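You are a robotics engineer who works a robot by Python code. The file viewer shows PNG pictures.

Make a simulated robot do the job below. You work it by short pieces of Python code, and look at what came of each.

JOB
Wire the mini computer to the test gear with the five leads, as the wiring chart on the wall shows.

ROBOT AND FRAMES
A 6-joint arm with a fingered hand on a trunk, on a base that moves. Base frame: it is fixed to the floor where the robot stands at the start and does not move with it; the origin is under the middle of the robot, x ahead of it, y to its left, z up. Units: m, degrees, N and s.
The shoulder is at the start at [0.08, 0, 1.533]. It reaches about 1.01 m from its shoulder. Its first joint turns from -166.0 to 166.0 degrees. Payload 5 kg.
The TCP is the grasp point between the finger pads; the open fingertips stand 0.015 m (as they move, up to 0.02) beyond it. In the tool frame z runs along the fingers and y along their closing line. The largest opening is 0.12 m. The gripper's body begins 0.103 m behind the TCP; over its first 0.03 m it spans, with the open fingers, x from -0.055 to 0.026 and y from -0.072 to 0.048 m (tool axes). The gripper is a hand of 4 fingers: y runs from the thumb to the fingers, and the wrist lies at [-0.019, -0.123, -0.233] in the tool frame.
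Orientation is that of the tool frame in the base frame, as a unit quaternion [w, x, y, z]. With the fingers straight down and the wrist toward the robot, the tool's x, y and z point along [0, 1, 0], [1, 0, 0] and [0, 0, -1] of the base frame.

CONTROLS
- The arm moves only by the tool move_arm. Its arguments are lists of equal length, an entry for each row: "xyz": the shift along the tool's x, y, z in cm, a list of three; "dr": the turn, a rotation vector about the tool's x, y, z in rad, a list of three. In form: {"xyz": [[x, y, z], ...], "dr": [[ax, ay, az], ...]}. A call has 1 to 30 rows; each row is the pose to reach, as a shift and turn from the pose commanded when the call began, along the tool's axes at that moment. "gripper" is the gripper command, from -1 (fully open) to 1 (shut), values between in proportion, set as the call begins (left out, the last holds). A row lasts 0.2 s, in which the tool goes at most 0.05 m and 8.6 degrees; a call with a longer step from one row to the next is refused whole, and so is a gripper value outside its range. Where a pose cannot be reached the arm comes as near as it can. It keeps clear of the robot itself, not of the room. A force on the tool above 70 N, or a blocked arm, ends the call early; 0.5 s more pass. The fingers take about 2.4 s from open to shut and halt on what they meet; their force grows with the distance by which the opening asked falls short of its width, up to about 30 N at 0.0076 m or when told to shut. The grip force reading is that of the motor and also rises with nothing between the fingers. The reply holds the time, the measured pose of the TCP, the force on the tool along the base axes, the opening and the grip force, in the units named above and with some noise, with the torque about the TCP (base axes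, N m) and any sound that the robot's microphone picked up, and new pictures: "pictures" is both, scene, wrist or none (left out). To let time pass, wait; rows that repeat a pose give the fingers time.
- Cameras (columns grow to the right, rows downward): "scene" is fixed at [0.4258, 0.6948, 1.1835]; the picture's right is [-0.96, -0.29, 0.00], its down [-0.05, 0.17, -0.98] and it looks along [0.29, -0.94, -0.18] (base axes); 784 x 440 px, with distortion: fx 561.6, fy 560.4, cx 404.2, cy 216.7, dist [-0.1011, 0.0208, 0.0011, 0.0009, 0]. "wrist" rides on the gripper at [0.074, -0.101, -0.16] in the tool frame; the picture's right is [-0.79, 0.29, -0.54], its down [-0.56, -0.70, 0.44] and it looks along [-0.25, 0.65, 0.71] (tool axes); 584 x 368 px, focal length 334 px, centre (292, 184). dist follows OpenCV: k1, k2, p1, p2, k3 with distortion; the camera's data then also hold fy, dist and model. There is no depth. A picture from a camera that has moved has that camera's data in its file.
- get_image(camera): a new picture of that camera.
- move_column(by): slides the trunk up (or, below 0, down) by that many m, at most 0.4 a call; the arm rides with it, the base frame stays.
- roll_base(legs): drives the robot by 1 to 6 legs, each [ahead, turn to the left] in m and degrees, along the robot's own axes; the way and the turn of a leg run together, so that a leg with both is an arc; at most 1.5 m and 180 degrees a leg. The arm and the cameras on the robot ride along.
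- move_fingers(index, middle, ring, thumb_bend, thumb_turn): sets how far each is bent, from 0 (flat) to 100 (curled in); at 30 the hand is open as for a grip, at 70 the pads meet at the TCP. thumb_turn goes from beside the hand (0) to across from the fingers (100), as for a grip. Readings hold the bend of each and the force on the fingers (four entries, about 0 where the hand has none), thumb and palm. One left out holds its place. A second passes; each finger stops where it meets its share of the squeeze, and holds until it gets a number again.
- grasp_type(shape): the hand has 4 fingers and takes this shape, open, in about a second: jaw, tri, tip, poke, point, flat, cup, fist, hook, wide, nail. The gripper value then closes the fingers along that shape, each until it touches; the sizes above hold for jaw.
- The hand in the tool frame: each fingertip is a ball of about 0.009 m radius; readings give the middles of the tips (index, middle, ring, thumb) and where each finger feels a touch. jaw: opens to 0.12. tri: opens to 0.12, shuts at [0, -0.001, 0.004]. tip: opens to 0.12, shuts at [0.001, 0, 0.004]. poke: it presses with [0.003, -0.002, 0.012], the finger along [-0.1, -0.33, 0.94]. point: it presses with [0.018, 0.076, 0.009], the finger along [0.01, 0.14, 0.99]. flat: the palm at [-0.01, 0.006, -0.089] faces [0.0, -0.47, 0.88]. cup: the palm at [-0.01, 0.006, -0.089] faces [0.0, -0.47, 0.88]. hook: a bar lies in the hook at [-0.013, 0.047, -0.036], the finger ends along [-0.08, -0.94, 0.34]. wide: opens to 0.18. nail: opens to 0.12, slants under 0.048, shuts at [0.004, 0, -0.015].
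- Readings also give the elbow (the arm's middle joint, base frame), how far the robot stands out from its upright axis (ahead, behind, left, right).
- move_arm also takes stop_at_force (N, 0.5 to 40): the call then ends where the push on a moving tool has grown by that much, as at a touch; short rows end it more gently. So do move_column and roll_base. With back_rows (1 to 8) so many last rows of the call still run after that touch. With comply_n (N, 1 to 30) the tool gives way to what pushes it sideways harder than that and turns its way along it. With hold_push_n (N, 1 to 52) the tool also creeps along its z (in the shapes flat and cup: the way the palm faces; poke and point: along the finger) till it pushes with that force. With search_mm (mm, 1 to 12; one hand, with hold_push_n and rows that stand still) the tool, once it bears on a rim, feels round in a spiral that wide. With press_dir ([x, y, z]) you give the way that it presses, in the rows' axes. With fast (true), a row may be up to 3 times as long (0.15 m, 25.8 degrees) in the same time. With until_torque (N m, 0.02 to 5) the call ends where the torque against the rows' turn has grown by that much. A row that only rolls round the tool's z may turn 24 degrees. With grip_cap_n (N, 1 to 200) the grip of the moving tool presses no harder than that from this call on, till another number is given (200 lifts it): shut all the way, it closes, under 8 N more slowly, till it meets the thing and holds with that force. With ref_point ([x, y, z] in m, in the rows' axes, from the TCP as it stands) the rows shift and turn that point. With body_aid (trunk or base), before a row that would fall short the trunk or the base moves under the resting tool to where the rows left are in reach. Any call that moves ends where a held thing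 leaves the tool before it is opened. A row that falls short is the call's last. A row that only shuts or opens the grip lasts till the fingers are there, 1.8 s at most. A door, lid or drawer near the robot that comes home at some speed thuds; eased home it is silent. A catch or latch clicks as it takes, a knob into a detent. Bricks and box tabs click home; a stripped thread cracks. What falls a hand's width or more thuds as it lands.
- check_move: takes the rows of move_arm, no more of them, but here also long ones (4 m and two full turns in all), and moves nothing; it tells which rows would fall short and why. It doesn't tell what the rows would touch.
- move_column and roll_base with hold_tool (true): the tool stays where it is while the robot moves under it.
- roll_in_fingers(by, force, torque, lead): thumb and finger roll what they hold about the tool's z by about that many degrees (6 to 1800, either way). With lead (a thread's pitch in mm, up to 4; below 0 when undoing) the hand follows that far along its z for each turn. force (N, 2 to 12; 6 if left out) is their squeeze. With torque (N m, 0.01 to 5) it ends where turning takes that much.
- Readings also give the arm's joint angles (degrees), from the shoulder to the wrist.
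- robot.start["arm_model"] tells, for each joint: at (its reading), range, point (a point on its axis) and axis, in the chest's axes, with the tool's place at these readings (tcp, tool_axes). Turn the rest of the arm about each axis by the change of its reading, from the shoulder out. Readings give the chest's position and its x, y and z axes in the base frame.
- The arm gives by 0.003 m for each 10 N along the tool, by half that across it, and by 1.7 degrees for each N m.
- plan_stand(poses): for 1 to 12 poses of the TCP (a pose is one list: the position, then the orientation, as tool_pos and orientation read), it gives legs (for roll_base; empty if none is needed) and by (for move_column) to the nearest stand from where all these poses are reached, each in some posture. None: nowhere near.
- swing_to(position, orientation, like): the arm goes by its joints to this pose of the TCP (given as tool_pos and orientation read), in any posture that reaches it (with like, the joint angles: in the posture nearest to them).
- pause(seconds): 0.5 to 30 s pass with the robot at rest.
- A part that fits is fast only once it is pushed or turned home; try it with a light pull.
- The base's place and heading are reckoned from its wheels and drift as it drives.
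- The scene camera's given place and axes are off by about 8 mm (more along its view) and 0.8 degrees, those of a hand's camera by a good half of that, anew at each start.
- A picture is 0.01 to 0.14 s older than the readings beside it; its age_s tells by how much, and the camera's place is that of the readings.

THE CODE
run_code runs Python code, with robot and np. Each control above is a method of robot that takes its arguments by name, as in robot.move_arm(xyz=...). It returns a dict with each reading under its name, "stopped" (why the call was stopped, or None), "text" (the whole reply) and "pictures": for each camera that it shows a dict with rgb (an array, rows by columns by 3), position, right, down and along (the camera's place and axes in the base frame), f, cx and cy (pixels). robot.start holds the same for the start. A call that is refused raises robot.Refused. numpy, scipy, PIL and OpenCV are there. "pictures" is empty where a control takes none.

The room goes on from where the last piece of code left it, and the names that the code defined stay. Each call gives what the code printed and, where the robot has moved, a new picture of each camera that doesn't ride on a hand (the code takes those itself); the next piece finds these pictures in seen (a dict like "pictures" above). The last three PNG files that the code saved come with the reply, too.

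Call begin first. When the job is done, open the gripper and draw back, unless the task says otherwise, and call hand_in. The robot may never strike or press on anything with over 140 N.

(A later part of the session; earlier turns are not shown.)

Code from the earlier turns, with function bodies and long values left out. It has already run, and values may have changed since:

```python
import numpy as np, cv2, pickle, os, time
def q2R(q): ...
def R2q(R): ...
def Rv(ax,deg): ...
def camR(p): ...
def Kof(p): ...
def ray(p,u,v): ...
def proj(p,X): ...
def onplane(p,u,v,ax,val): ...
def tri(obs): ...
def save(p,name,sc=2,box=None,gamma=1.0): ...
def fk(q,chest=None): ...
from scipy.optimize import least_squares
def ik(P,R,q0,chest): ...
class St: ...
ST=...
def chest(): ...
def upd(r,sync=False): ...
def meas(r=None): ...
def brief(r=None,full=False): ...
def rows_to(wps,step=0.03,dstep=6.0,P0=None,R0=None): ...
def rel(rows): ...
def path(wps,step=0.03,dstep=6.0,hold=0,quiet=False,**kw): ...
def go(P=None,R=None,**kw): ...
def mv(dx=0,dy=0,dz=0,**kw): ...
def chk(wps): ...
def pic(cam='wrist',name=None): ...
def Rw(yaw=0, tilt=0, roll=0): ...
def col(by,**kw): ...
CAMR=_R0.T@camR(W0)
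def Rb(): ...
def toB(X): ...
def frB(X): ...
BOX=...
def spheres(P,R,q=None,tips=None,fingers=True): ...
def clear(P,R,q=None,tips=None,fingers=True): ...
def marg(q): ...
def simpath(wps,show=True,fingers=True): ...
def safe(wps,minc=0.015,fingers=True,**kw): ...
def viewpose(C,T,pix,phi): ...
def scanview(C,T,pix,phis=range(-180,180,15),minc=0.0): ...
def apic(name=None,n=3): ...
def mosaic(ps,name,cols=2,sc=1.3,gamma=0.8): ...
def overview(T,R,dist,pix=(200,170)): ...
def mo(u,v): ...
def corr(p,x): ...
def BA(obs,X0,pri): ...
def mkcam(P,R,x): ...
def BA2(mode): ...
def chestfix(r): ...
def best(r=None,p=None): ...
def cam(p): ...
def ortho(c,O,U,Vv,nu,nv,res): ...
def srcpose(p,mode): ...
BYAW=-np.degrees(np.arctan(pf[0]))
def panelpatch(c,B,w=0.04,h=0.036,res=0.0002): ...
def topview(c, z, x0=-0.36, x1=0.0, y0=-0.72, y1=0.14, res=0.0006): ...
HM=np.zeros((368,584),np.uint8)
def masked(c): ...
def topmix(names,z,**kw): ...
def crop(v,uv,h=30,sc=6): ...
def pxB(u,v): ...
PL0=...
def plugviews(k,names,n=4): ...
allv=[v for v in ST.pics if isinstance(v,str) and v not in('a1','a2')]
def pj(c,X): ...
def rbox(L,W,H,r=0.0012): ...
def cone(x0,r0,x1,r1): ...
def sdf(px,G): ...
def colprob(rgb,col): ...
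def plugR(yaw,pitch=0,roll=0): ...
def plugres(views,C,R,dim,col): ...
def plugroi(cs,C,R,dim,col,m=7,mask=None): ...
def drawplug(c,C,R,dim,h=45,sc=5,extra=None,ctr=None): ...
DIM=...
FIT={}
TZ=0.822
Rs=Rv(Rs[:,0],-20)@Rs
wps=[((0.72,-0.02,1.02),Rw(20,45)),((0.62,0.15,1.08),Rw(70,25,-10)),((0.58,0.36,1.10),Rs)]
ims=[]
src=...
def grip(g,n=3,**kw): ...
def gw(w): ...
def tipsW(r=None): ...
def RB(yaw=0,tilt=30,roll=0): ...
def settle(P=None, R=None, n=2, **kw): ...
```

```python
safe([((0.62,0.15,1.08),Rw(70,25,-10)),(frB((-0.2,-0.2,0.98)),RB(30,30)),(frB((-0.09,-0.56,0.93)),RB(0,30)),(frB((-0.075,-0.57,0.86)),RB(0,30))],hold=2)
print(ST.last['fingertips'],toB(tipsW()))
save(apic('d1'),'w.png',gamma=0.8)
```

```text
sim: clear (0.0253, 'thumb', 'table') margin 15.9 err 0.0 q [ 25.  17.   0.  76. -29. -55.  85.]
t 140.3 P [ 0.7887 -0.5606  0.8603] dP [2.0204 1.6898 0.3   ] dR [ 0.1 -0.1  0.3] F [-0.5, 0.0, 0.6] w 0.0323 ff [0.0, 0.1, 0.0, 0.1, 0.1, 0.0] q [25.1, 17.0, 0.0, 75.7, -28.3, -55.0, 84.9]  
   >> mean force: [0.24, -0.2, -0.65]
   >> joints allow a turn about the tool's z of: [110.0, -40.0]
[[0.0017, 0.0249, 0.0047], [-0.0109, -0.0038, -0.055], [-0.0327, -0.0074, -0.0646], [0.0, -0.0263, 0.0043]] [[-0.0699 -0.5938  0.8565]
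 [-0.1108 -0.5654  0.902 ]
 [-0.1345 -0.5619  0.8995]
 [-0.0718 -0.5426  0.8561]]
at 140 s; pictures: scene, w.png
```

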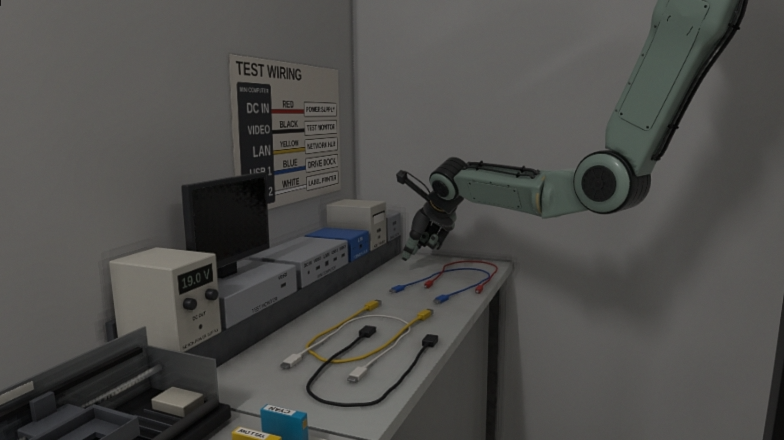

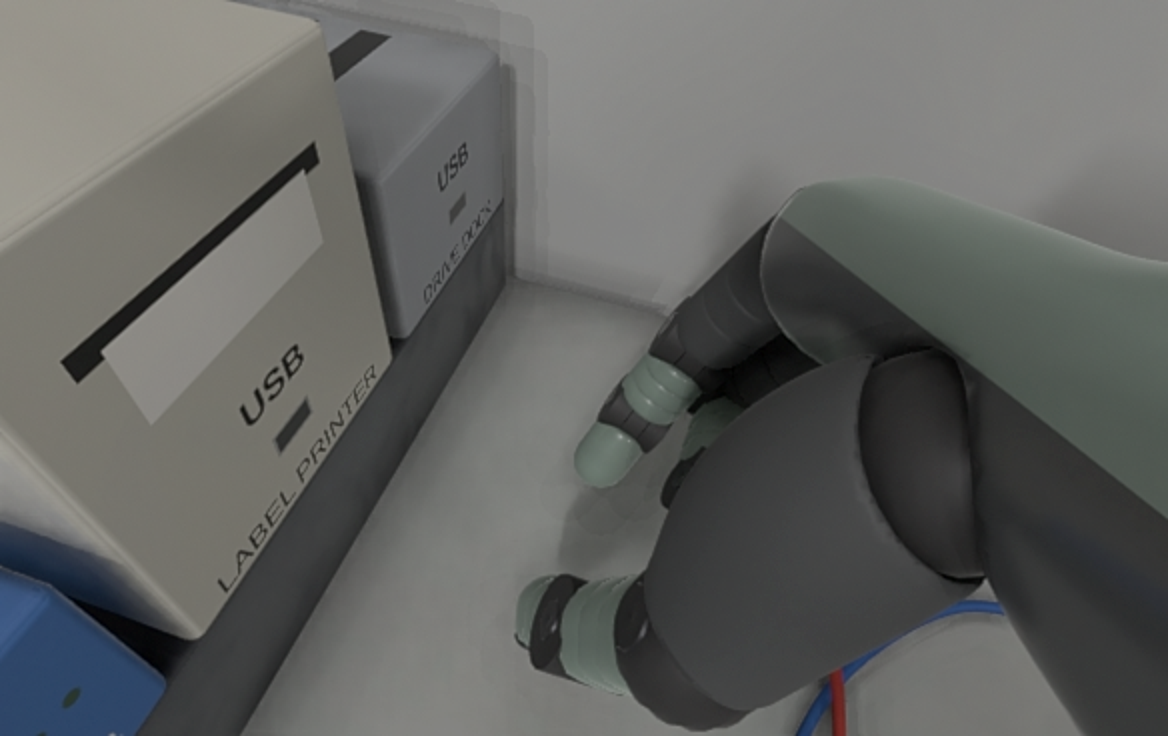

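```python
mv(dz=-0.017,step=0.01,hold=1,quiet=True,stop_at_force=3)
for i in range(14):
    r=mv(dz=-0.001,hold=2,quiet=True)
    T=tipsW();print(ST.P[2].round(4),best()[0][2].round(4),T[[0,3],2],r['finger forces'],r['force'],r.get('mean force'))
    if max(r['finger forces'][0],r['finger forces'][4])>1.0 or r['force'][2]>3: break
print(r['text'])
p=apic('d2');c=cam(p)
im=crop(c,(290,260),80,5).copy();o=np.array([210,180])
for t in tipsW()[[0,3]]:
    q=(pj(c,t)[0]-o+.5)*5-.5; rad=0.009/np.linalg.norm(t-c['position'])*334.4*5
    cv2.circle(im,tuple(int(x) for x in q),int(rad),(255,0,0),1,cv2.LINE_AA)
save(im,'m.png',1,gamma=0.7)
mv(dz=0.02,hold=1)
print('wall corner',toB(onplane(cam('d1'),513/2,277/2,2,0.822)),toB(onplane(cam('d1'),665/2,317/2,2,0.822)),toB(onplane(cam('d1'),250/2,725/2,2,0.822)))
```

```text
0.842 0.8426 [0.8393 0.8389] [0.0, 0.0, 0.0, 0.0, 0.0, 0.0] [-0.9, 0.1, 0.3] [0.24, 0.38, -0.33]
0.841 0.8414 [0.8382 0.8378] [0.0, 0.1, 0.0, 0.0, 0.0, 0.0] [-1.1, -0.3, 0.6] [0.41, -0.05, -0.28]
0.84 0.8398 [0.8365 0.8361] [0.0, 0.0, 0.0, 0.0, 0.0, 0.0] [0.1, -0.3, 1.3] [0.2, 0.33, -0.18]
0.839 0.839 [0.8357 0.8353] [0.0, 0.0, 0.1, 0.0, 0.0, 0.0] [0.3, 0.4, -0.6] [-0.28, 0.09, -0.09]
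0.838 0.838 [0.8347 0.8343] [0.0, 0.1, 0.0, 0.0, 0.0, 0.0] [0.5, 0.6, 1.1] [0.33, -0.21, -0.39]
0.837 0.8366 [0.8334 0.833 ] [0.0, 0.1, 0.0, 0.0, 0.1, 0.0] [-0.3, -0.4, -0.9] [-0.17, -0.43, 0.02]
0.836 0.8363 [0.833  0.8326] [0.0, 0.0, 0.0, 0.0, 0.6, 0.0] [0.2, 0.1, 0.2] [-0.17, -0.18, -0.01]
0.835 0.8356 [0.8323 0.8328] [0.0, 0.1, 0.1, 0.0, 1.3, 0.1] [-1.2, 0.0, 1.4] [0.18, 0.23, 1.51]
clock: 147.4
tool_pos: [0.7889, -0.5603, 0.8363]
orientation: [0.008, 0.965, -0.036, 0.259]
force: [-1.2, 0.0, 1.4]
mean force: [0.18, 0.23, 1.51]
wrist_torque: [0.04, 0.01, -0.02]
gripper_width: 0.0357
finger_force: 0.2
shape: tip
bend: [59.0, 93.0, 95.0, 58.0, 100.0]
finger forces: [0.0, 0.1, 0.1, 0.0, 1.3, 0.1]
fingertips: [[0.0017, 0.0249, 0.0047], [-0.0109, -0.0038, -0.055], [-0.0327, -0.0074, -0.0646], [0.0001, -0.0271, 0.0034]]
touch: [-, -, -, [-0.0063, -0.0276, 0.0132]]
joint angles: [25.2, 17.4, 0.0, 71.0, -29.7, -51.1, 87.4]
elbow: [0.3661, -0.271, 1.0753]
joints allow a turn about the tool's z of: [90.0, -40.0]
trunk travel left (down, up): [-0.733, 0.107]
robot x, y, heading: [0.1435, -0.1927, -2.9]
stands out: [0.677, 0.296, 0.338, 0.394]
chest position: [0.1464, -0.1908, 1.4541]
chest axes: [[0.9986, -0.0526, 0.0001], [0.0526, 0.9986, 0.0], [-0.0001, 0.0, 1.0]]
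t 148.1 P [ 0.7879 -0.5605  0.8548] dP [ 1.2204  1.7898 -0.2   ] dR [0.1 0.1 0.2] F [-0.8, -0.2, 0.2] w 0.0348 ff [0.0, 0.0, 0.0, 0.0, 0.0, 0.0] q [25.1, 17.2, 0.0, 74.5, -28.6, -54.1, 85.5]  
   >> joints allow a turn about the tool's z of: [100.0, -40.0]
wall corner [-0.0001 -0.7022  0.822 ] [-0.0744 -0.7021  0.822 ] [ 0.0004 -0.4994  0.822 ]
at 148 s; pictures: scene, m.png
```

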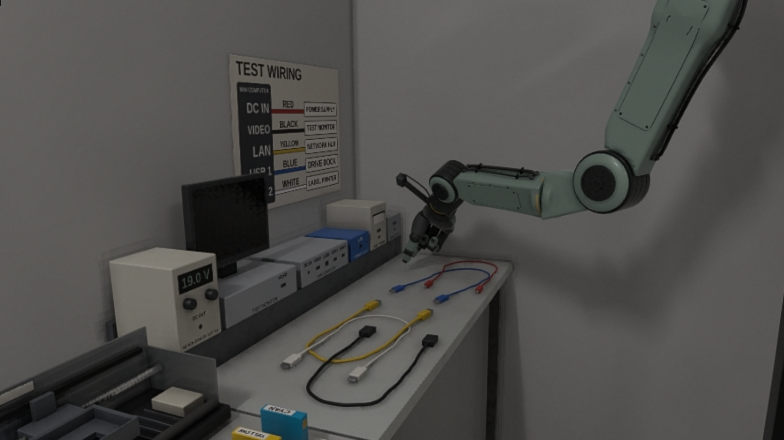

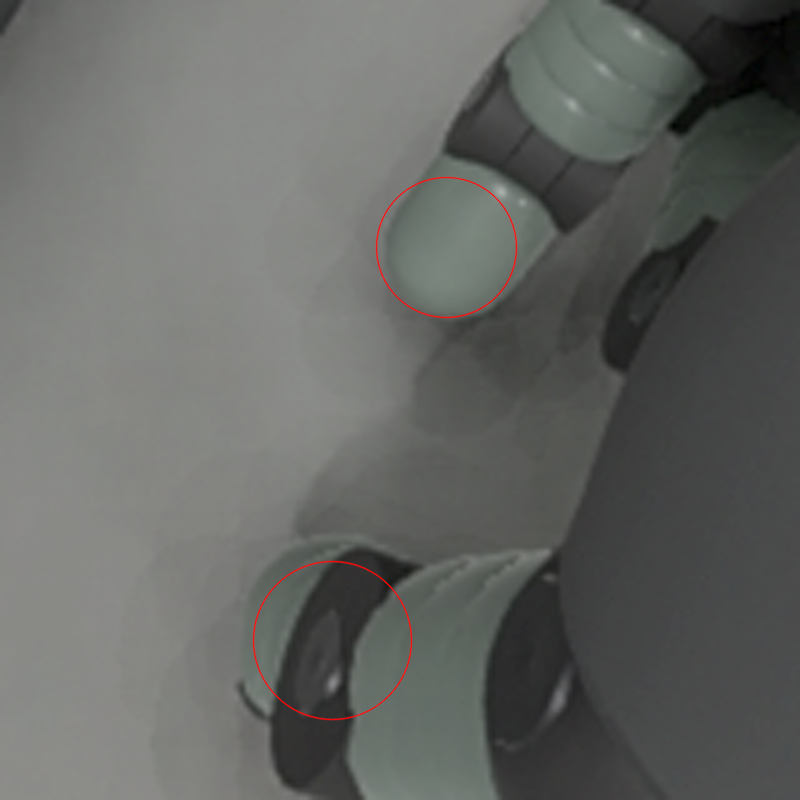

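```python
TZ=0.8212
src=r'''
def pinchmid(r=None):
    t=np.array((r or ST.last)['fingertips']);return (t[0]+t[3])/2
def grasp_pose(C,yaw,tilt=30,back=0.003,roll=0,h=0.0125,rev=False):
    # C plug body centre (base), yaw its heading (bench); h height of the thumb's middle over the bench
    ax=Rv([0,0,1],yaw+BYAW)@[1,0,0]
    R=RB(yaw+(180 if rev else 0),tilt,roll)
    G=np.array(C)-ax*back
    P=G-R@np.array([0.0007,0.0,0.004])
    P[2]=TZ+h-(R@np.array([0.0002,-0.021,0.0035]))[2]
    return P,R
def handview(c,name=None,h=70,sc=6,ctr=(275,250),plug=None,extra=None):
    if plug is None:
        im=crop(c,ctr,h,sc);im=(255*(im/255.)**0.7).astype(np.uint8)
    else: im=drawplug(c,*plug,h=h,sc=sc,ctr=ctr,extra=extra)
    if name: save(im,name,1)
    return im
'''
open('lib6.py','w').write(src); exec(src)
C=FIT['b1'][:3].copy();C[2]=TZ+0.004;yaw=FIT['b1'][3]-BYAW
P,R=grasp_pose(C,yaw,30,roll=2)
safe([(frB((-0.11,-0.52,0.90)),RB(0,30)),(P+[0,0,0.05],R),(P+[0,0,0.025],R)],hold=2,minc=0.012)
c=cam(apic('e1'));handview(c,'m.png',plug=(C,plugR(yaw+BYAW),DIM['b']))
print(toB(tipsW()))
```

```text
sim: clear (0.0258, 'idx', 'table') margin 44.3 err 0.0 q [ 33.  13.   0.  82.  36. -67. -11.]
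t 151.9 P [ 0.7636 -0.3888  0.8614] dP [0.911  1.4943 0.5036] dR [ 0.2  0.2 -0.1] F [0.0, 0.2, 0.0] w 0.0348 ff [0.0, 0.0, 0.0, 0.0, 0.1, 0.1] q [33.1, 13.3, 0.0, 81.7, 35.8, -67.4, -10.5]  
   >> mean force: [0.07, -0.11, -0.7]
   >> joints allow a turn about the tool's z of: [140.0, -70.0]
[[-0.087  -0.4028  0.8566]
 [-0.1243 -0.4345  0.903 ]
 [-0.1344 -0.4562  0.9005]
 [-0.1367 -0.3917  0.8594]]
at 152 s; pictures: scene, m.png
```

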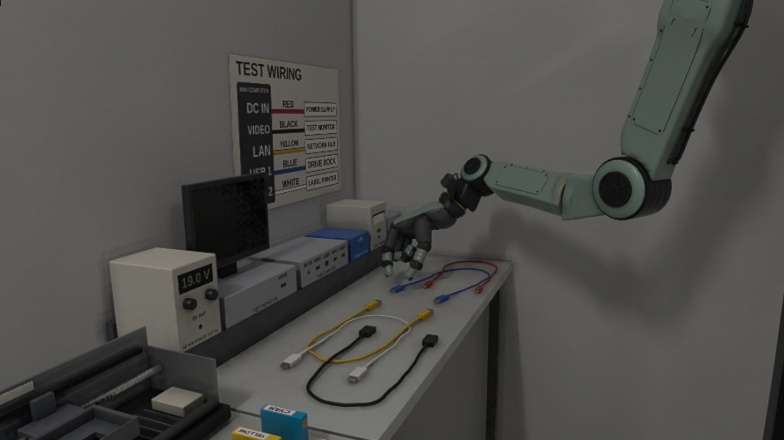

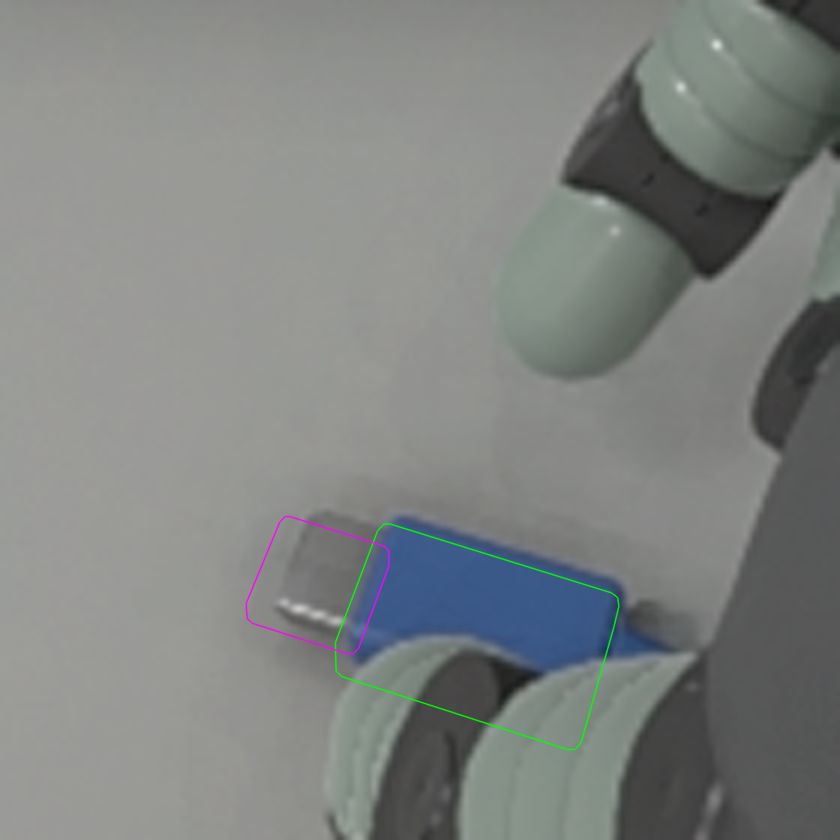

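```python
def colprob(rgb,col):
    a=rgb.astype(float);R,G,B=a[...,0],a[...,1],a[...,2];m=a.mean(2)
    bg=cv2.medianBlur(m.astype(np.uint8),71).astype(float)
    if col=='b': return np.clip((0.92-R/bg)/0.5,0,1)*np.clip((B-R)/bg/0.08,0,1)
    if col=='y': return np.clip((0.9-B/bg)/0.5,0,1)*np.clip((R-B)/bg/0.1,0,1)
    if col=='r': return np.clip((0.9-G/bg)/0.5,0,1)*np.clip((R-G)/bg/0.1,0,1)
    if col=='k': return np.clip((0.72-m/bg)/0.35,0,1)
    if col=='w': return np.clip((m/bg-1.0)/0.2,0,1)
for k in ['b1','b2','y1','y2','r1','r2','k1','k2']:
    cs=[cam(v) for d,v,uv in plugviews(k,allv,4)];colr=k[0]
    x=FIT[k].copy();x[4:]=DIM[colr][:3]
    for m in(7,5):
        vw=plugroi(cs,x[:3],plugR(x[3]),x[4:7],colr,m)
        s=least_squares(lambda x:plugres(vw,x[:3],plugR(x[3]),x[4:7],colr),x,x_scale=[.001]*3+[2]+[.001]*3,diff_step=None,max_nfev=40);x=s.x
    FIT[k]=x;print(k,len(cs),toB(x[:3]),round(x[3]-BYAW,1),x[4:]*1000,'bottom',round(x[2]-x[6]/2,4),s.fun.std().round(3))
DIM['b'][3]=DIM['w'][3]=0.009
x=FIT['b1']
mosaic([drawplug(cam(v),x[:3],plugR(x[3]),[*x[4:],*DIM['b'][3:]],40,6) for v in('e1','t1','t2','t6','t3','c8')],'m.png',3,1,1)
```

```text
b1 4 [-0.1109 -0.3954  0.8259] 74.1 [29.2825 16.2366  7.5684] bottom 0.8222 0.16
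b2 4 [-0.2158 -0.3655  0.826 ] 73.5 [30.1143 16.6077  4.1302] bottom 0.8239 0.186
y1 4 [-0.1041 -0.2758  0.8261] -99.7 [27.1824 15.0831 10.3999] bottom 0.8209 0.177
y2 2 [-0.2137 -0.2613  0.8259] -99.4 [29.4513 14.0835 12.7744] bottom 0.8195 0.087
r1 4 [-0.1613 -0.4451  0.826 ] 88.0 [28.7686 11.3793  9.1501] bottom 0.8214 0.16
r2 2 [-0.2705 -0.4469  0.8267] 90.3 [29.8647 11.2382  7.2571] bottom 0.8231 0.136
k1 3 [-0.1502 -0.1565  0.8251] -90.2 [29.743  19.8655  9.4772] bottom 0.8204 0.18
k2 2 [-0.261  -0.1551  0.8254] -89.6 [27.6961 19.6063 10.4527] bottom 0.8201 0.147
at 152 s; pictures: m.png
```

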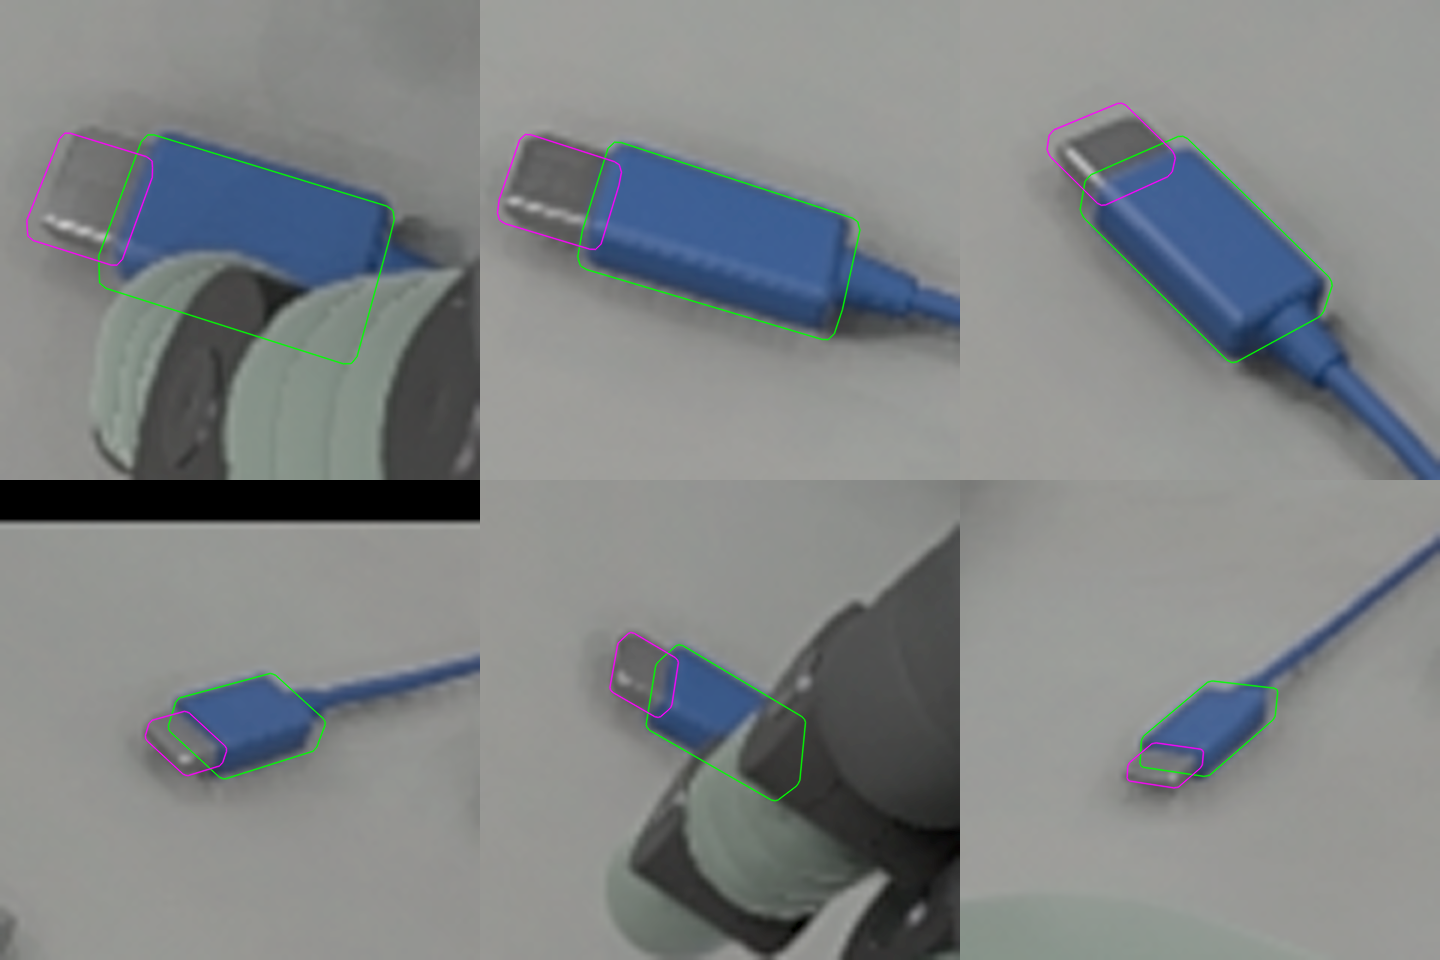

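```python
DIM['b']=[.0268,.016,.008,.0095,.012,.0045];DIM['w']=list(DIM['b'])
C=FIT['b1'][:3].copy();yaw=FIT['b1'][3]-BYAW
P,R=grasp_pose(C,yaw,30,roll=2)
print(settle(P+[0,0,0.006],R,step=0.01))
mv(dz=-0.005,step=0.003,hold=2)
for i in range(4):
    T=tipsW();ff=ST.last['finger forces'];print(toB(T[[0,3]]),ff)
    if max(ff[0],ff[4])>0.3 or T[3,2]<TZ+0.0122: break
    mv(dz=-0.0007,hold=2,quiet=True)
ims=[handview(cam(apic('e2')),sc=4,plug=(C,plugR(yaw+BYAW),DIM['b']))]
r=grip(1,6,grip_cap_n=12);print(r['text']);print(toB(tipsW()[[0,3]]))
ims.append(handview(cam(apic('e3')),sc=4,plug=(C,plugR(yaw+BYAW),DIM['b'])))
mosaic(ims,'m.png',2,1.2,1)
```

```text
[0.4242 0.4785 0.4308]
t 155.0 P [ 0.7649 -0.3917  0.837 ] dP [ 2.3237 -1.353  -0.0282] dR [-0.   0.1  0.2] F [-0.9, 0.4, -0.1] w 0.0348 ff [0.0, 0.0, 0.0, 0.0, 0.0, 0.0] q [33.3, 13.8, 0.0, 77.0, 37.2, -64.4, -13.8]  
   >> mean force: [0.13, 0.23, 0.22]
   >> joints allow a turn about the tool's z of: [130.0, -60.0]
[[-0.0867 -0.4041  0.8327]
 [-0.1365 -0.3933  0.8354]] [0.0, 0.0, 0.0, 0.0, 0.0, 0.0]
[[-0.0869 -0.4043  0.8324]
 [-0.1367 -0.3936  0.8352]] [0.0, 0.0, 0.1, 0.0, 0.0, 0.0]
[[-0.0884 -0.404   0.8309]
 [-0.1382 -0.3933  0.8337]] [0.1, 0.0, 0.1, 0.0, 0.0, 0.1]
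[[-0.0874 -0.4037  0.8317]
 [-0.1372 -0.393   0.8344]] [0.1, 0.0, 0.1, 0.0, 0.0, 0.1]
clock: 160.3
tool_pos: [0.7629, -0.3902, 0.8345]
orientation: [-0.164, 0.794, 0.549, 0.203]
force: [0.0, -0.5, 2.2]
mean force: [0.63, -0.11, 2.59]
wrist_torque: [-0.02, -0.01, 0.03]
gripper_width: 0.0076
finger_force: 4.9
shape: tip
bend: [66.0, 97.0, 99.0, 66.0, 100.0]
finger forces: [5.0, 0.0, 0.0, 0.0, 5.1, 0.0]
fingertips: [[0.0016, 0.0126, 0.0049], [-0.0113, -0.0043, -0.063], [-0.0328, -0.007, -0.0733], [0.0001, -0.0166, 0.0033]]
touch: [[-0.0005, 0.0056, 0.008], -, -, [-0.0006, -0.0099, 0.0068]]
joint angles: [33.3, 13.8, 0.0, 76.8, 37.2, -64.3, -13.9]
elbow: [0.3366, -0.2743, 1.0682]
joints allow a turn about the tool's z of: [130.0, -60.0]
trunk travel left (down, up): [-0.733, 0.107]
robot x, y, heading: [0.1435, -0.1927, -2.9]
stands out: [0.668, 0.296, 0.338, 0.338]
chest position: [0.1452, -0.1908, 1.4527]
chest axes: [[0.9986, -0.0526, 0.0001], [0.0526, 0.9986, 0.0], [-0.0001, 0.0, 1.0]]
[[-0.0993 -0.4004  0.8313]
 [-0.1279 -0.3945  0.8331]]
at 160 s; pictures: scene, m.png
```

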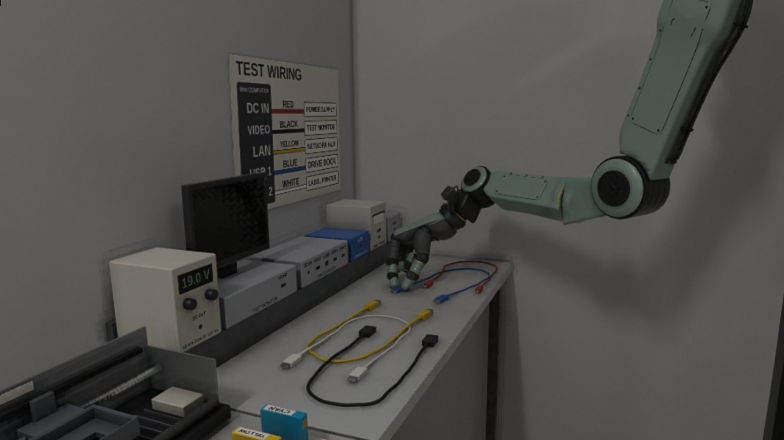

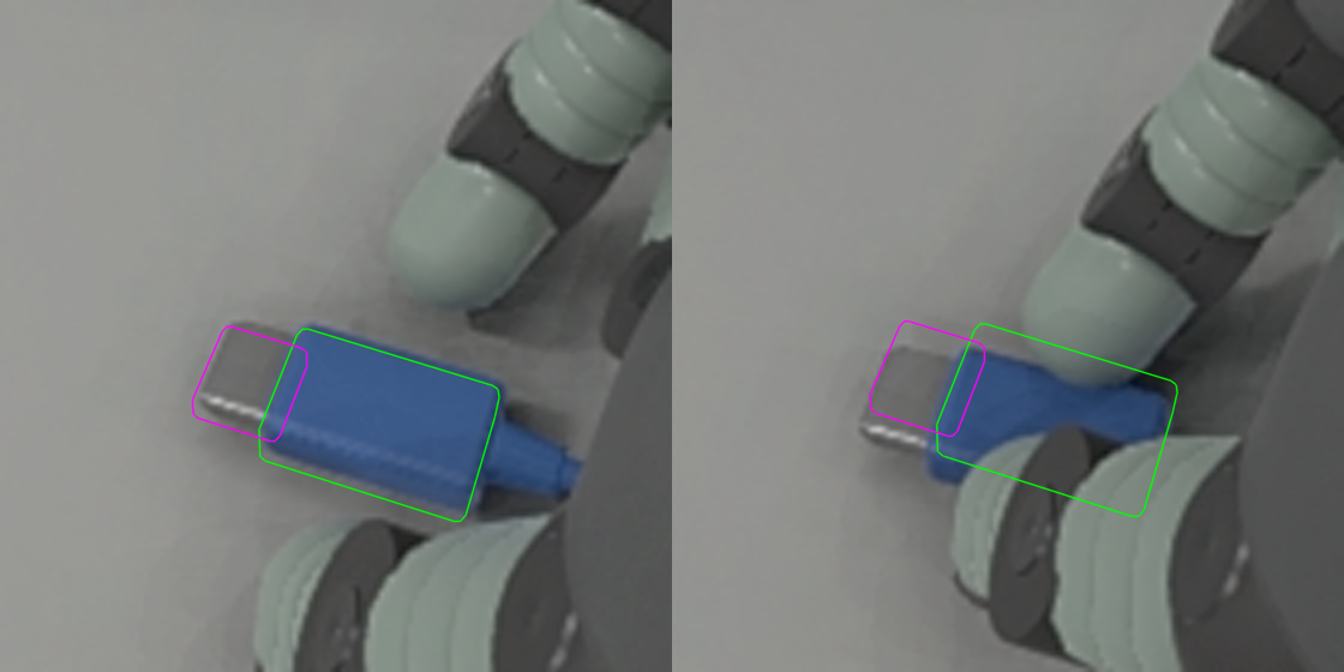

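```python
def fing(r=None):
    r=r or ST.last;print('  tips',r['fingertips'][0],r['fingertips'][3],'ff',r['finger forces'],'w',r['gripper_width'],[l for l in r['text'].split('\n') if l.startswith('touch')])
ims=[handview(cam('e3'),sc=4)]
mv(dz=0.005,step=0.003,hold=2);fing()
mv(dz=0.03,step=0.008,hold=2);fing()
ims.append(handview(cam(apic('e4')),sc=4))
upd(robot.pause(seconds=4));fing()
ims.append(handview(cam(apic('e5')),sc=4))
mosaic(ims,'m.png',3,0.9,1)
p=pic('scene');save(crop(p,proj(p,ST.P)[0],60,6),'m2.png',1,gamma=0.7)
```

```text
t 161.6 P [ 0.7633 -0.391   0.8396] dP [ 0.7237 -0.653   0.3718] dR [0.1 0.1 0.3] F [0.7, -0.3, 3.2] w 0.0025 ff [4.5, 0.1, 0.0, 0.1, 3.5, 0.0] q [33.3, 13.7, 0.0, 77.7, 37.0, -65.0, -13.4]  
   >> mean force: [0.54, 0.03, 2.11]
   >> touch: [[0.0007, 0.0008, 0.0071], -, -, [-0.0018, -0.0089, 0.0104]]
   >> joints allow a turn about the tool's z of: [130.0, -60.0]
  tips [0.0034, 0.0071, 0.005] [0.0021, -0.0113, 0.0023] ff [4.5, 0.1, 0.0, 0.1, 3.5, 0.0] w 0.0025 ['touch: [[0.0007, 0.0008, 0.0071], -, -, [-0.0018, -0.0089, 0.0104]]']
t 162.7 P [ 0.7636 -0.39    0.8534] dP [  1.0237   0.347  -15.8282] dR [0.1 0.  0.4] F [-0.2, 0.8, -0.3] w 0.0005 ff [0.0, 0.1, 0.0, 0.0, 0.0, 0.1] q [33.2, 13.5, 0.0, 80.2, 36.4, -66.7, -11.9] STOP stopped in row 4: the held thing left the tool; the commanded pose is now the measured one
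   >> joints allow a turn about the tool's z of: [140.0, -60.0]
   >> stopped in row 4: the held thing left the tool; the commanded pose is now the measured one
  tips [0.003, 0.0031, 0.0044] [0.0004, -0.0082, 0.0018] ff [0.0, 0.1, 0.0, 0.0, 0.0, 0.1] w 0.0005 []
  tips [0.0032, 0.0016, 0.0041] [0.0, -0.0069, 0.0019] ff [0.0, 0.0, 0.0, 0.0, 0.0, 0.0] w 0.0 []
at 167 s; pictures: scene, m.png, m2.png
```

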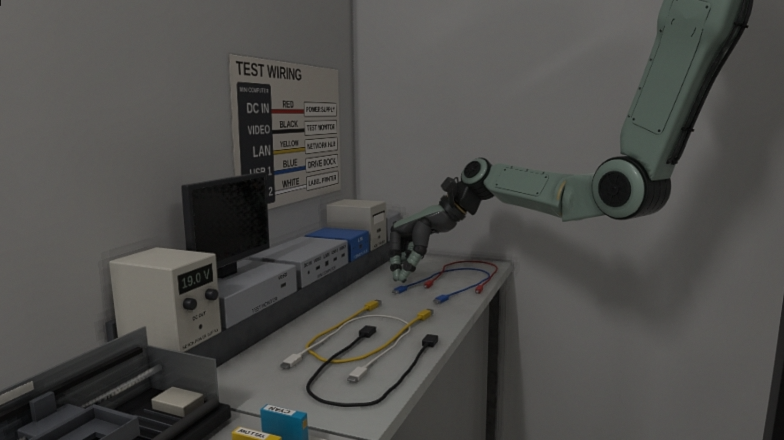

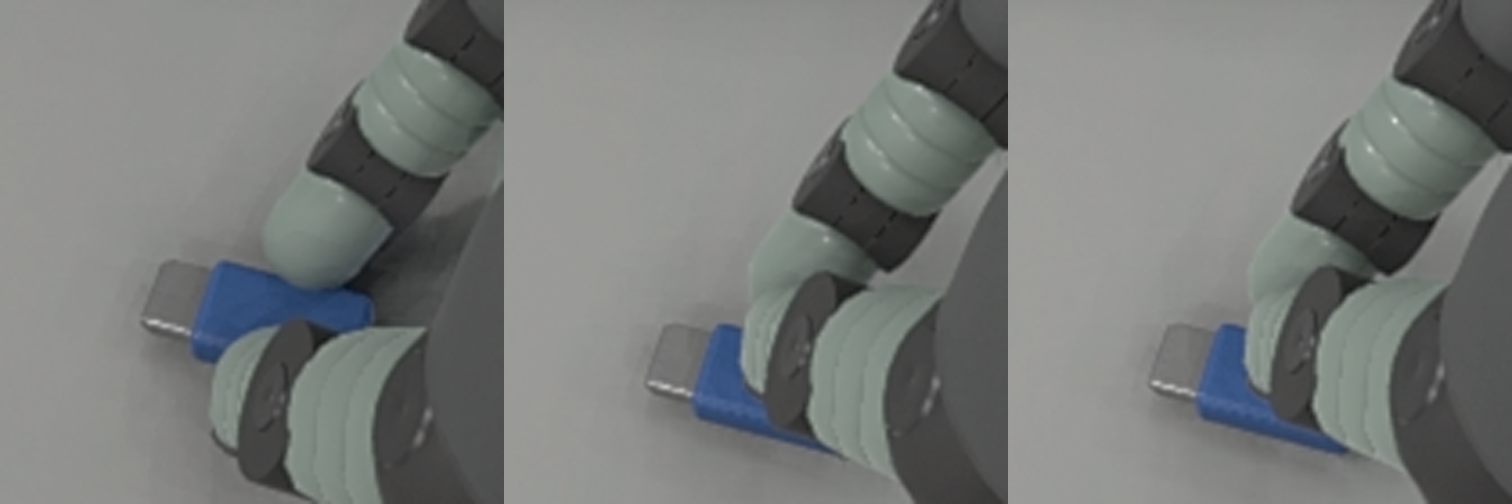

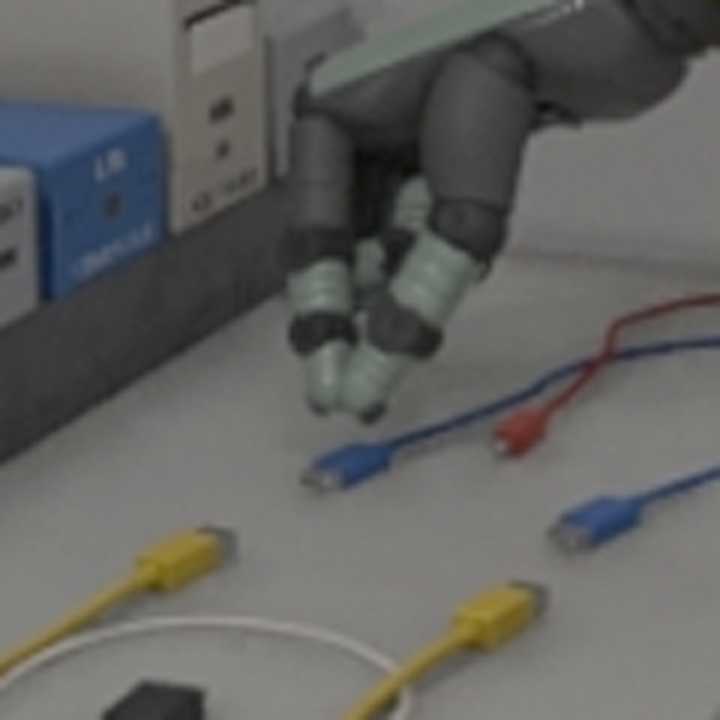

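```python
src=r'''
cv2.fillPoly(HM,[np.array([(240,368),(252,285),(268,262),(280,215),(300,190),(340,200),(340,368)])],255)
ZC={'b':0.8258,'w':0.8258,'k':0.8258,'y':0.8268,'r':0.8263}
def locate(k,cs,C0=None,yaw0=None,show='m.png',ms=(14,7,5)):
    colr=k[0];dim=DIM[colr]
    C0=PL[k][0] if C0 is None else C0;yaw0=PL[k][1] if yaw0 is None else yaw0
    x=np.r_[C0[:2],yaw0];z=ZC[colr];d3=np.array(dim[:3])+[0.0008,0.0002,0]
    for m in ms:
        vw=plugroi(cs,np.r_[x[:2],z],plugR(x[2]+BYAW),d3,colr,m)
        s=least_squares(lambda x:plugres(vw,np.r_[x[:2],z],plugR(x[2]+BYAW),d3,colr),x,x_scale=[.001,.001,2],max_nfev=40);x=s.x
    PL[k]=(np.r_[x[:2],z],x[2]);print(k,toB(PL[k][0]),round(x[2],1),'res',s.fun.std().round(3))
    if show: mosaic([drawplug(c,PL[k][0],plugR(x[2]+BYAW),dim,45,5) for c in cs],show,len(cs),1,1)
    return PL[k]
def lookat(k,R=None,d=0.225,pix=(190,230),via=None):
    R=ST.R if R is None else R
    P,R=overview(PL[k][0],R,d,pix)
    if P[2]<0.865:
        a=R@CAMR@np.array([(pix[0]-292)/334.4,(pix[1]-184)/334.4,1]);P=P+a/a[2]*(0.865-P[2])
    safe((via or [])+[(P,R)],hold=2,quiet=True,minc=0.01)
    return cam(apic())
'''
open('lib7.py','w').write(src); exec(src)
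PL={k:(FIT[k][:3],FIT[k][3]-BYAW) if k in FIT else (frB((*PL0[k][0],0.826)),PL0[k][1]) for k in PL0}
mv(dz=0.03,quiet=True)
upd(robot.grasp_type(shape='nail'));grip(gw(0.028),10,grip_cap_n=200);fing()
c=lookat('b1',RB(76,0));locate('b1',[c])
```

```text
tips [0.0024, 0.0243, -0.014] [0.0032, -0.0238, -0.0161] ff [0.1, 0.0, 0.0, 0.0, 0.0, 0.0] w 0.0275 []
sim: clear (0.049, 'idx', 'table') margin 44.7 err 0.0 q [ 26.  11.   0.  91.   7. -66. -11.]
b1 [-0.1172 -0.3927  0.8258] 77.7 res 0.116
at 174 s; pictures: scene, m.png
```

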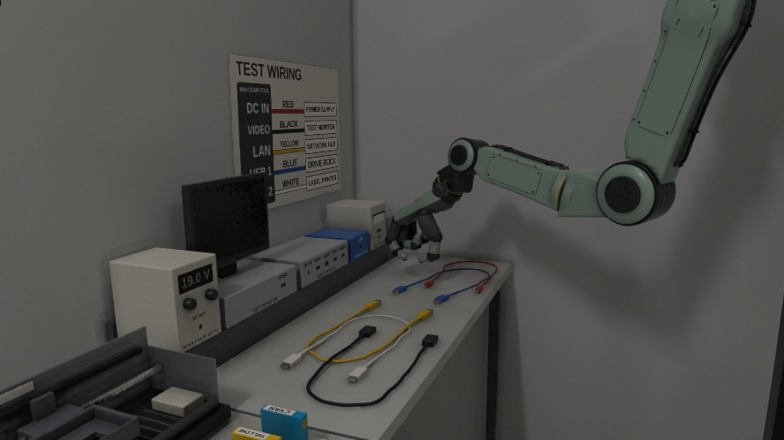

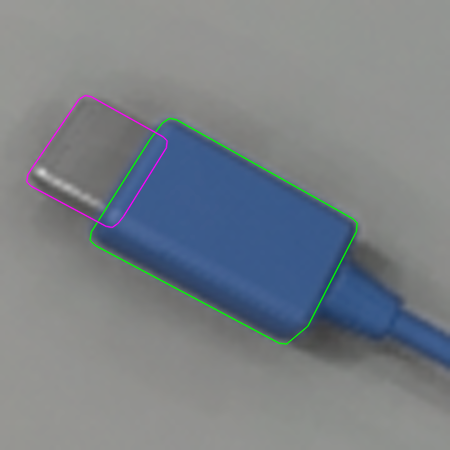

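```python
def nail_pose(k,tilt=0,back=0.003,roll=0,h=0.015,rev=False):
    C,yaw=PL[k];ax=Rv([0,0,1],yaw+BYAW)@[1,0,0]
    R=RB(yaw+(180 if rev else 0),tilt,roll)
    P=np.array(C)-ax*back-R@np.array([0.0035,0.0,-0.0155]);P[2]=TZ+h-(R@np.array([0.0035,0,-0.0155]))[2]
    return P,R
P,R=nail_pose('b1')
safe([(P+[0,0,0.02],R)],quiet=True,minc=0.01)
print(settle(P,R,step=0.008));print(toB(tipsW()[[0,3]]));fing()
pl=(PL['b1'][0],plugR(PL['b1'][1]+BYAW),DIM['b'])
ims=[handview(cam(apic('f1')),sc=4,plug=pl)]
r=go(hold=5,hold_push_n=3);fing();print(toB(tipsW()[[0,3]]))
ims.append(handview(cam(apic('f2')),sc=4,plug=pl))
r=go(hold=8,hold_push_n=3,gripper=1,grip_cap_n=5);fing();print(toB(tipsW()[[0,3]]))
ims.append(handview(cam(apic('f3')),sc=4,plug=pl))
mosaic(ims,'m.png',3,0.9,1)
```

```text
sim: clear (0.0237, 'idx', 'table') margin 50.6 err 0.0 q [ 20.   9.   0.  90.   5. -62.  -7.]
[-0.4335  0.6649  0.0665]
[[-0.0948 -0.4012  0.8347]
 [-0.1422 -0.3918  0.8366]]
  tips [0.0024, 0.0243, -0.014] [0.0017, -0.024, -0.0158] ff [0.0, 0.0, 0.0, 0.1, 0.0, 0.1] w 0.0275 []
t 178.5 P [ 0.7568 -0.3879  0.8145] dP [-0.6812  0.6916 -7.6843] dR [ 0.1 -0.1  0.1] F [-0.4, 0.4, 1.6] w 0.0274 ff [1.7, 0.0, 0.1, 0.0, 0.1, 0.0] q [20.6, 9.2, 0.0, 85.6, 5.1, -58.3, -8.1]  
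   >> mean force: [0.28, -0.07, 0.02]
   >> touch: [[0.008, 0.0174, -0.0045], -, -, -]
   >> joints allow a turn about the tool's z of: [120.0, -100.0]
  tips [0.0047, 0.0228, -0.0152] [0.0017, -0.024, -0.0158] ff [1.7, 0.0, 0.1, 0.0, 0.1, 0.0] w 0.0274 ['touch: [[0.008, 0.0174, -0.0045], -, -, -]']
[[-0.0955 -0.3996  0.8284]
 [-0.1419 -0.3927  0.8291]]
t 181.8 P [ 0.7579 -0.3891  0.8136] dP [ 1.1 -1.2 -0.9] dR [0. 0. 0.] F [0.8, 0.4, 2.7] w 0.011 ff [6.7, 0.0, 0.0, 0.0, 4.9, 0.0] q [20.6, 9.2, 0.0, 85.5, 5.2, -58.1, -8.2]  
   >> mean force: [0.24, 0.42, 3.18]
   >> touch: [[0.005, 0.0076, -0.011], -, -, [0.0036, -0.0101, -0.0161]]
   >> joints allow a turn about the tool's z of: [120.0, -100.0]
  tips [0.0051, 0.0125, -0.0154] [0.003, -0.0176, -0.0173] ff [6.7, 0.0, 0.0, 0.0, 4.9, 0.0] w 0.011 ['touch: [[0.005, 0.0076, -0.011], -, -, [0.0036, -0.0101, -0.0161]]']
[[-0.1049 -0.3971  0.8281]
 [-0.1348 -0.3929  0.8301]]
at 182 s; pictures: scene, m.png
```

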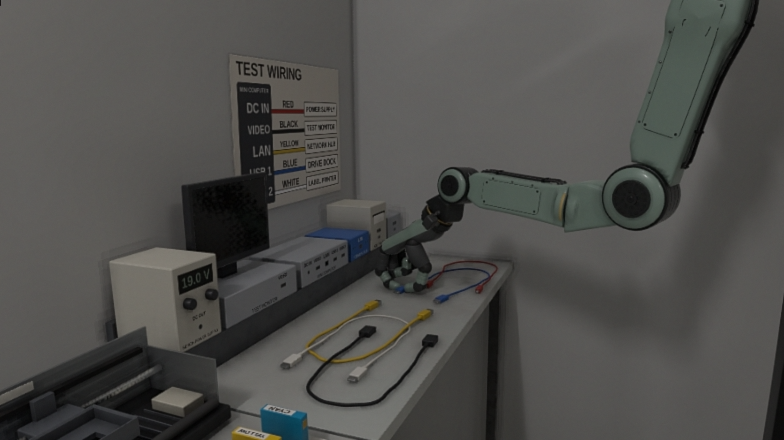

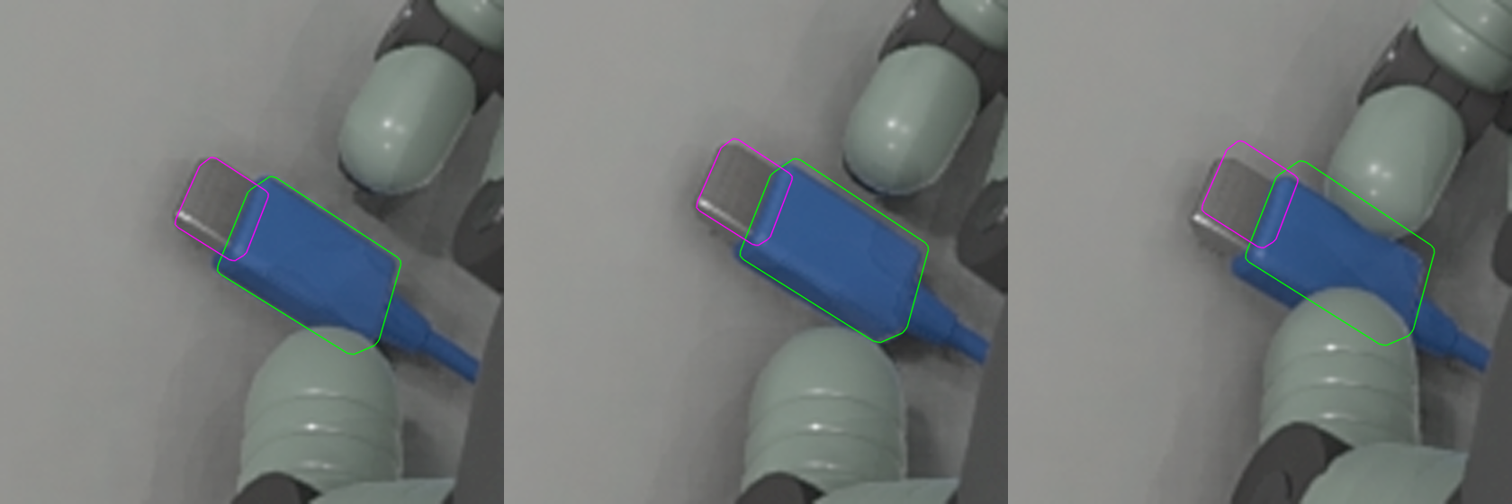

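```python
ims=[handview(cam('f3'),sc=4)]
mv(dz=0.008,step=0.004,hold=2);fing()
mv(dz=0.03,step=0.008,hold=2);fing()
ims.append(handview(cam(apic('f4')),sc=4))
upd(robot.pause(seconds=4));fing()
ims.append(handview(cam(apic('f5')),sc=4))
mosaic(ims,'m.png',3,0.9,1)
p=pic('scene');save(crop(p,proj(p,ST.P)[0],50,8),'m2.png',1,gamma=0.7)
```

```text
t 182.7 P [ 0.7567 -0.3876  0.8198] dP [-1.2  1.5 -1.8] dR [0.1 0.1 0. ] F [0.8, 0.5, -0.4] w 0.0106 ff [3.7, 0.1, 0.1, 0.0, 3.7, 0.0] q [20.5, 9.1, 0.0, 86.8, 5.0, -59.4, -8.0]  
   >> mean force: [-0.05, 0.19, -0.12]
   >> touch: [[0.0037, 0.0061, -0.0143], -, -, [0.003, -0.0094, -0.0149]]
   >> joints allow a turn about the tool's z of: [130.0, -100.0]
  tips [0.0051, 0.0125, -0.0154] [0.003, -0.0176, -0.0173] ff [3.7, 0.1, 0.1, 0.0, 3.7, 0.0] w 0.0106 ['touch: [[0.0037, 0.0061, -0.0143], -, -, [0.003, -0.0094, -0.0149]]']
t 184.0 P [ 0.7565 -0.3874  0.8517] dP [-1.4  1.7  0.1] dR [0.1 0.1 0. ] F [-0.7, -0.2, -1.5] w 0.0106 ff [3.8, 0.0, 0.0, 0.1, 3.7, 0.0] q [20.5, 9.2, 0.0, 91.8, 4.7, -64.4, -7.4]  
   >> mean force: [-0.1, -0.21, 0.48]
   >> touch: [[0.0039, 0.0058, -0.0145], -, -, [0.0031, -0.0094, -0.015]]
   >> joints allow a turn about the tool's z of: [140.0, -120.0]
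  tips [0.0051, 0.0125, -0.0154] [0.003, -0.0176, -0.0173] ff [3.8, 0.0, 0.0, 0.1, 3.7, 0.0] w 0.0106 ['touch: [[0.0039, 0.0058, -0.0145], -, -, [0.0031, -0.0094, -0.015]]']
  tips [0.0051, 0.0125, -0.0154] [0.003, -0.018, -0.0166] ff [4.0, 0.1, 0.0, 0.0, 4.2, 0.0] w 0.0106 ['touch: [[0.0037, 0.0046, -0.0137], -, -, [0.003, -0.0097, -0.0152]]']
at 188 s; pictures: scene, m.png, m2.png
```

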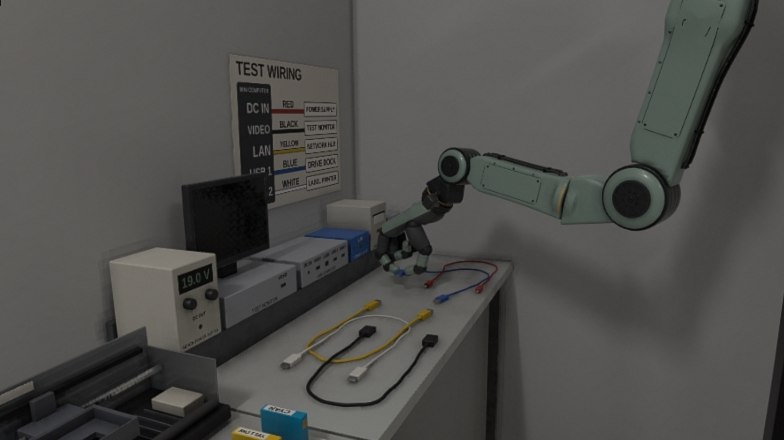

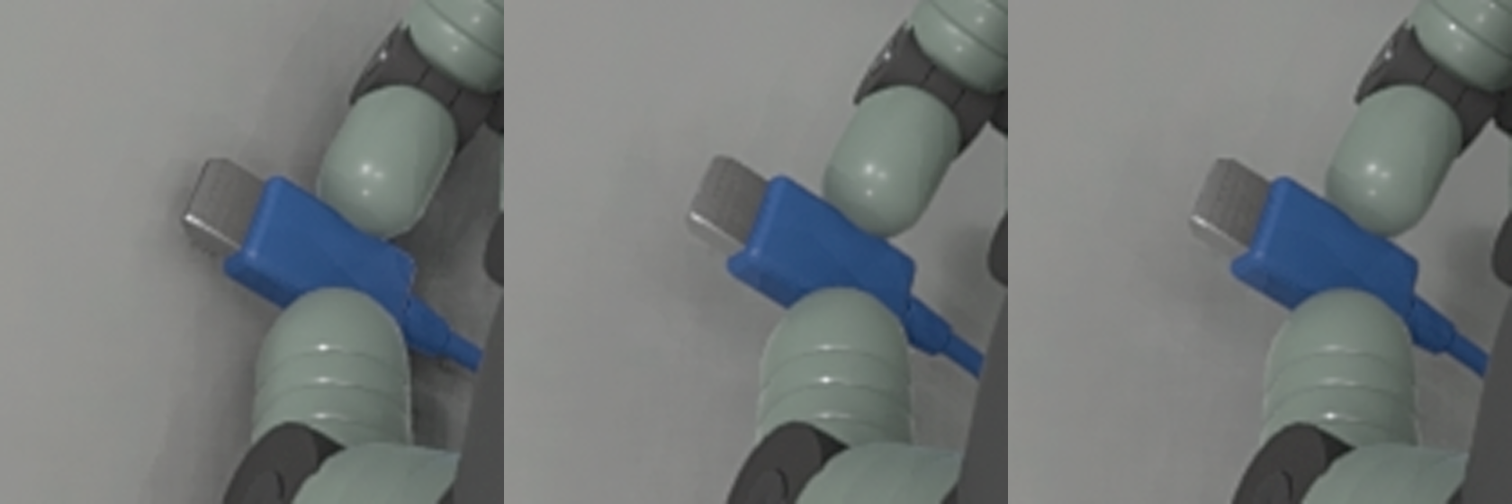

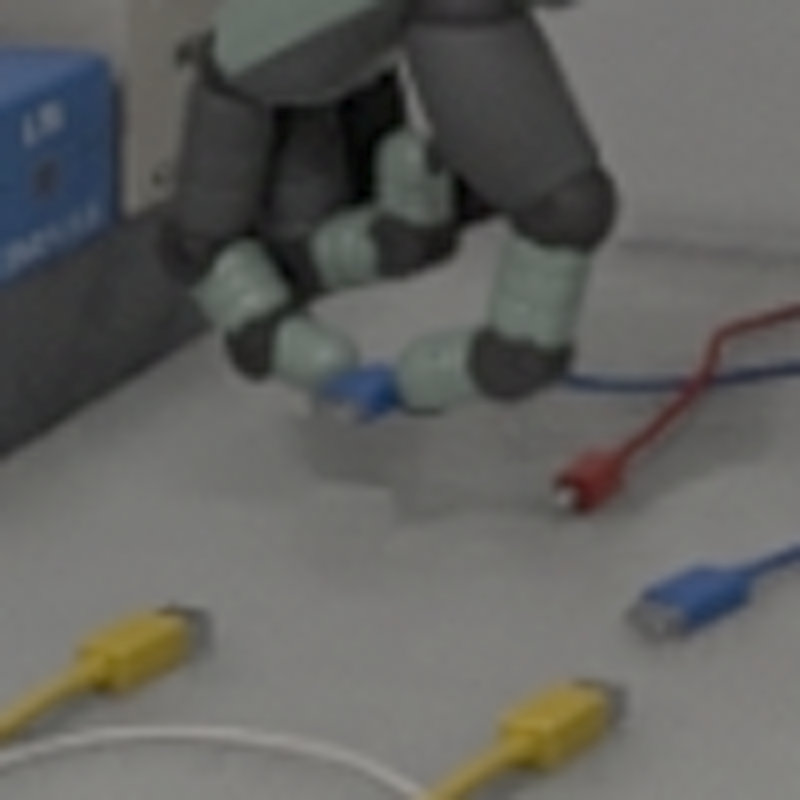

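```python
mv(dz=-0.028,step=0.008,hold=1,quiet=True)
ims=[]
for cap in(10,16,30):
    r=grip(1,10,grip_cap_n=cap);fing();print(r['finger_force'],r['stopped'])
    ims.append(handview(cam(apic(f'g{cap}',1)),sc=4))
    if r['stopped']: break
mosaic(ims,'m.png',3,0.9,1)
```

```text
tips [0.0051, 0.0124, -0.0147] [0.0024, -0.0176, -0.0173] ff [8.9, 0.0, 0.0, 0.1, 8.8, 0.1] w 0.0099 ['touch: [[0.0039, 0.0061, -0.0144], -, -, [0.0021, -0.0098, -0.0151]]']
10.1 None
  tips [0.0051, 0.0124, -0.0147] [0.0024, -0.0176, -0.0173] ff [14.5, 0.0, 0.1, 0.0, 14.4, 0.0] w 0.0082 ['touch: [[0.0036, 0.0059, -0.0132], -, -, [0.0019, -0.0096, -0.0142]]']
16.0 None
  tips [0.0045, 0.0117, -0.0142] [0.0022, -0.0171, -0.0162] ff [26.8, 0.1, 0.1, 0.0, 26.9, 0.0] w 0.0071 ['touch: [[0.0017, 0.0064, -0.01], -, -, [0.001, -0.0098, -0.0115]]']
30.1 None
at 196 s; pictures: scene, m.png
```

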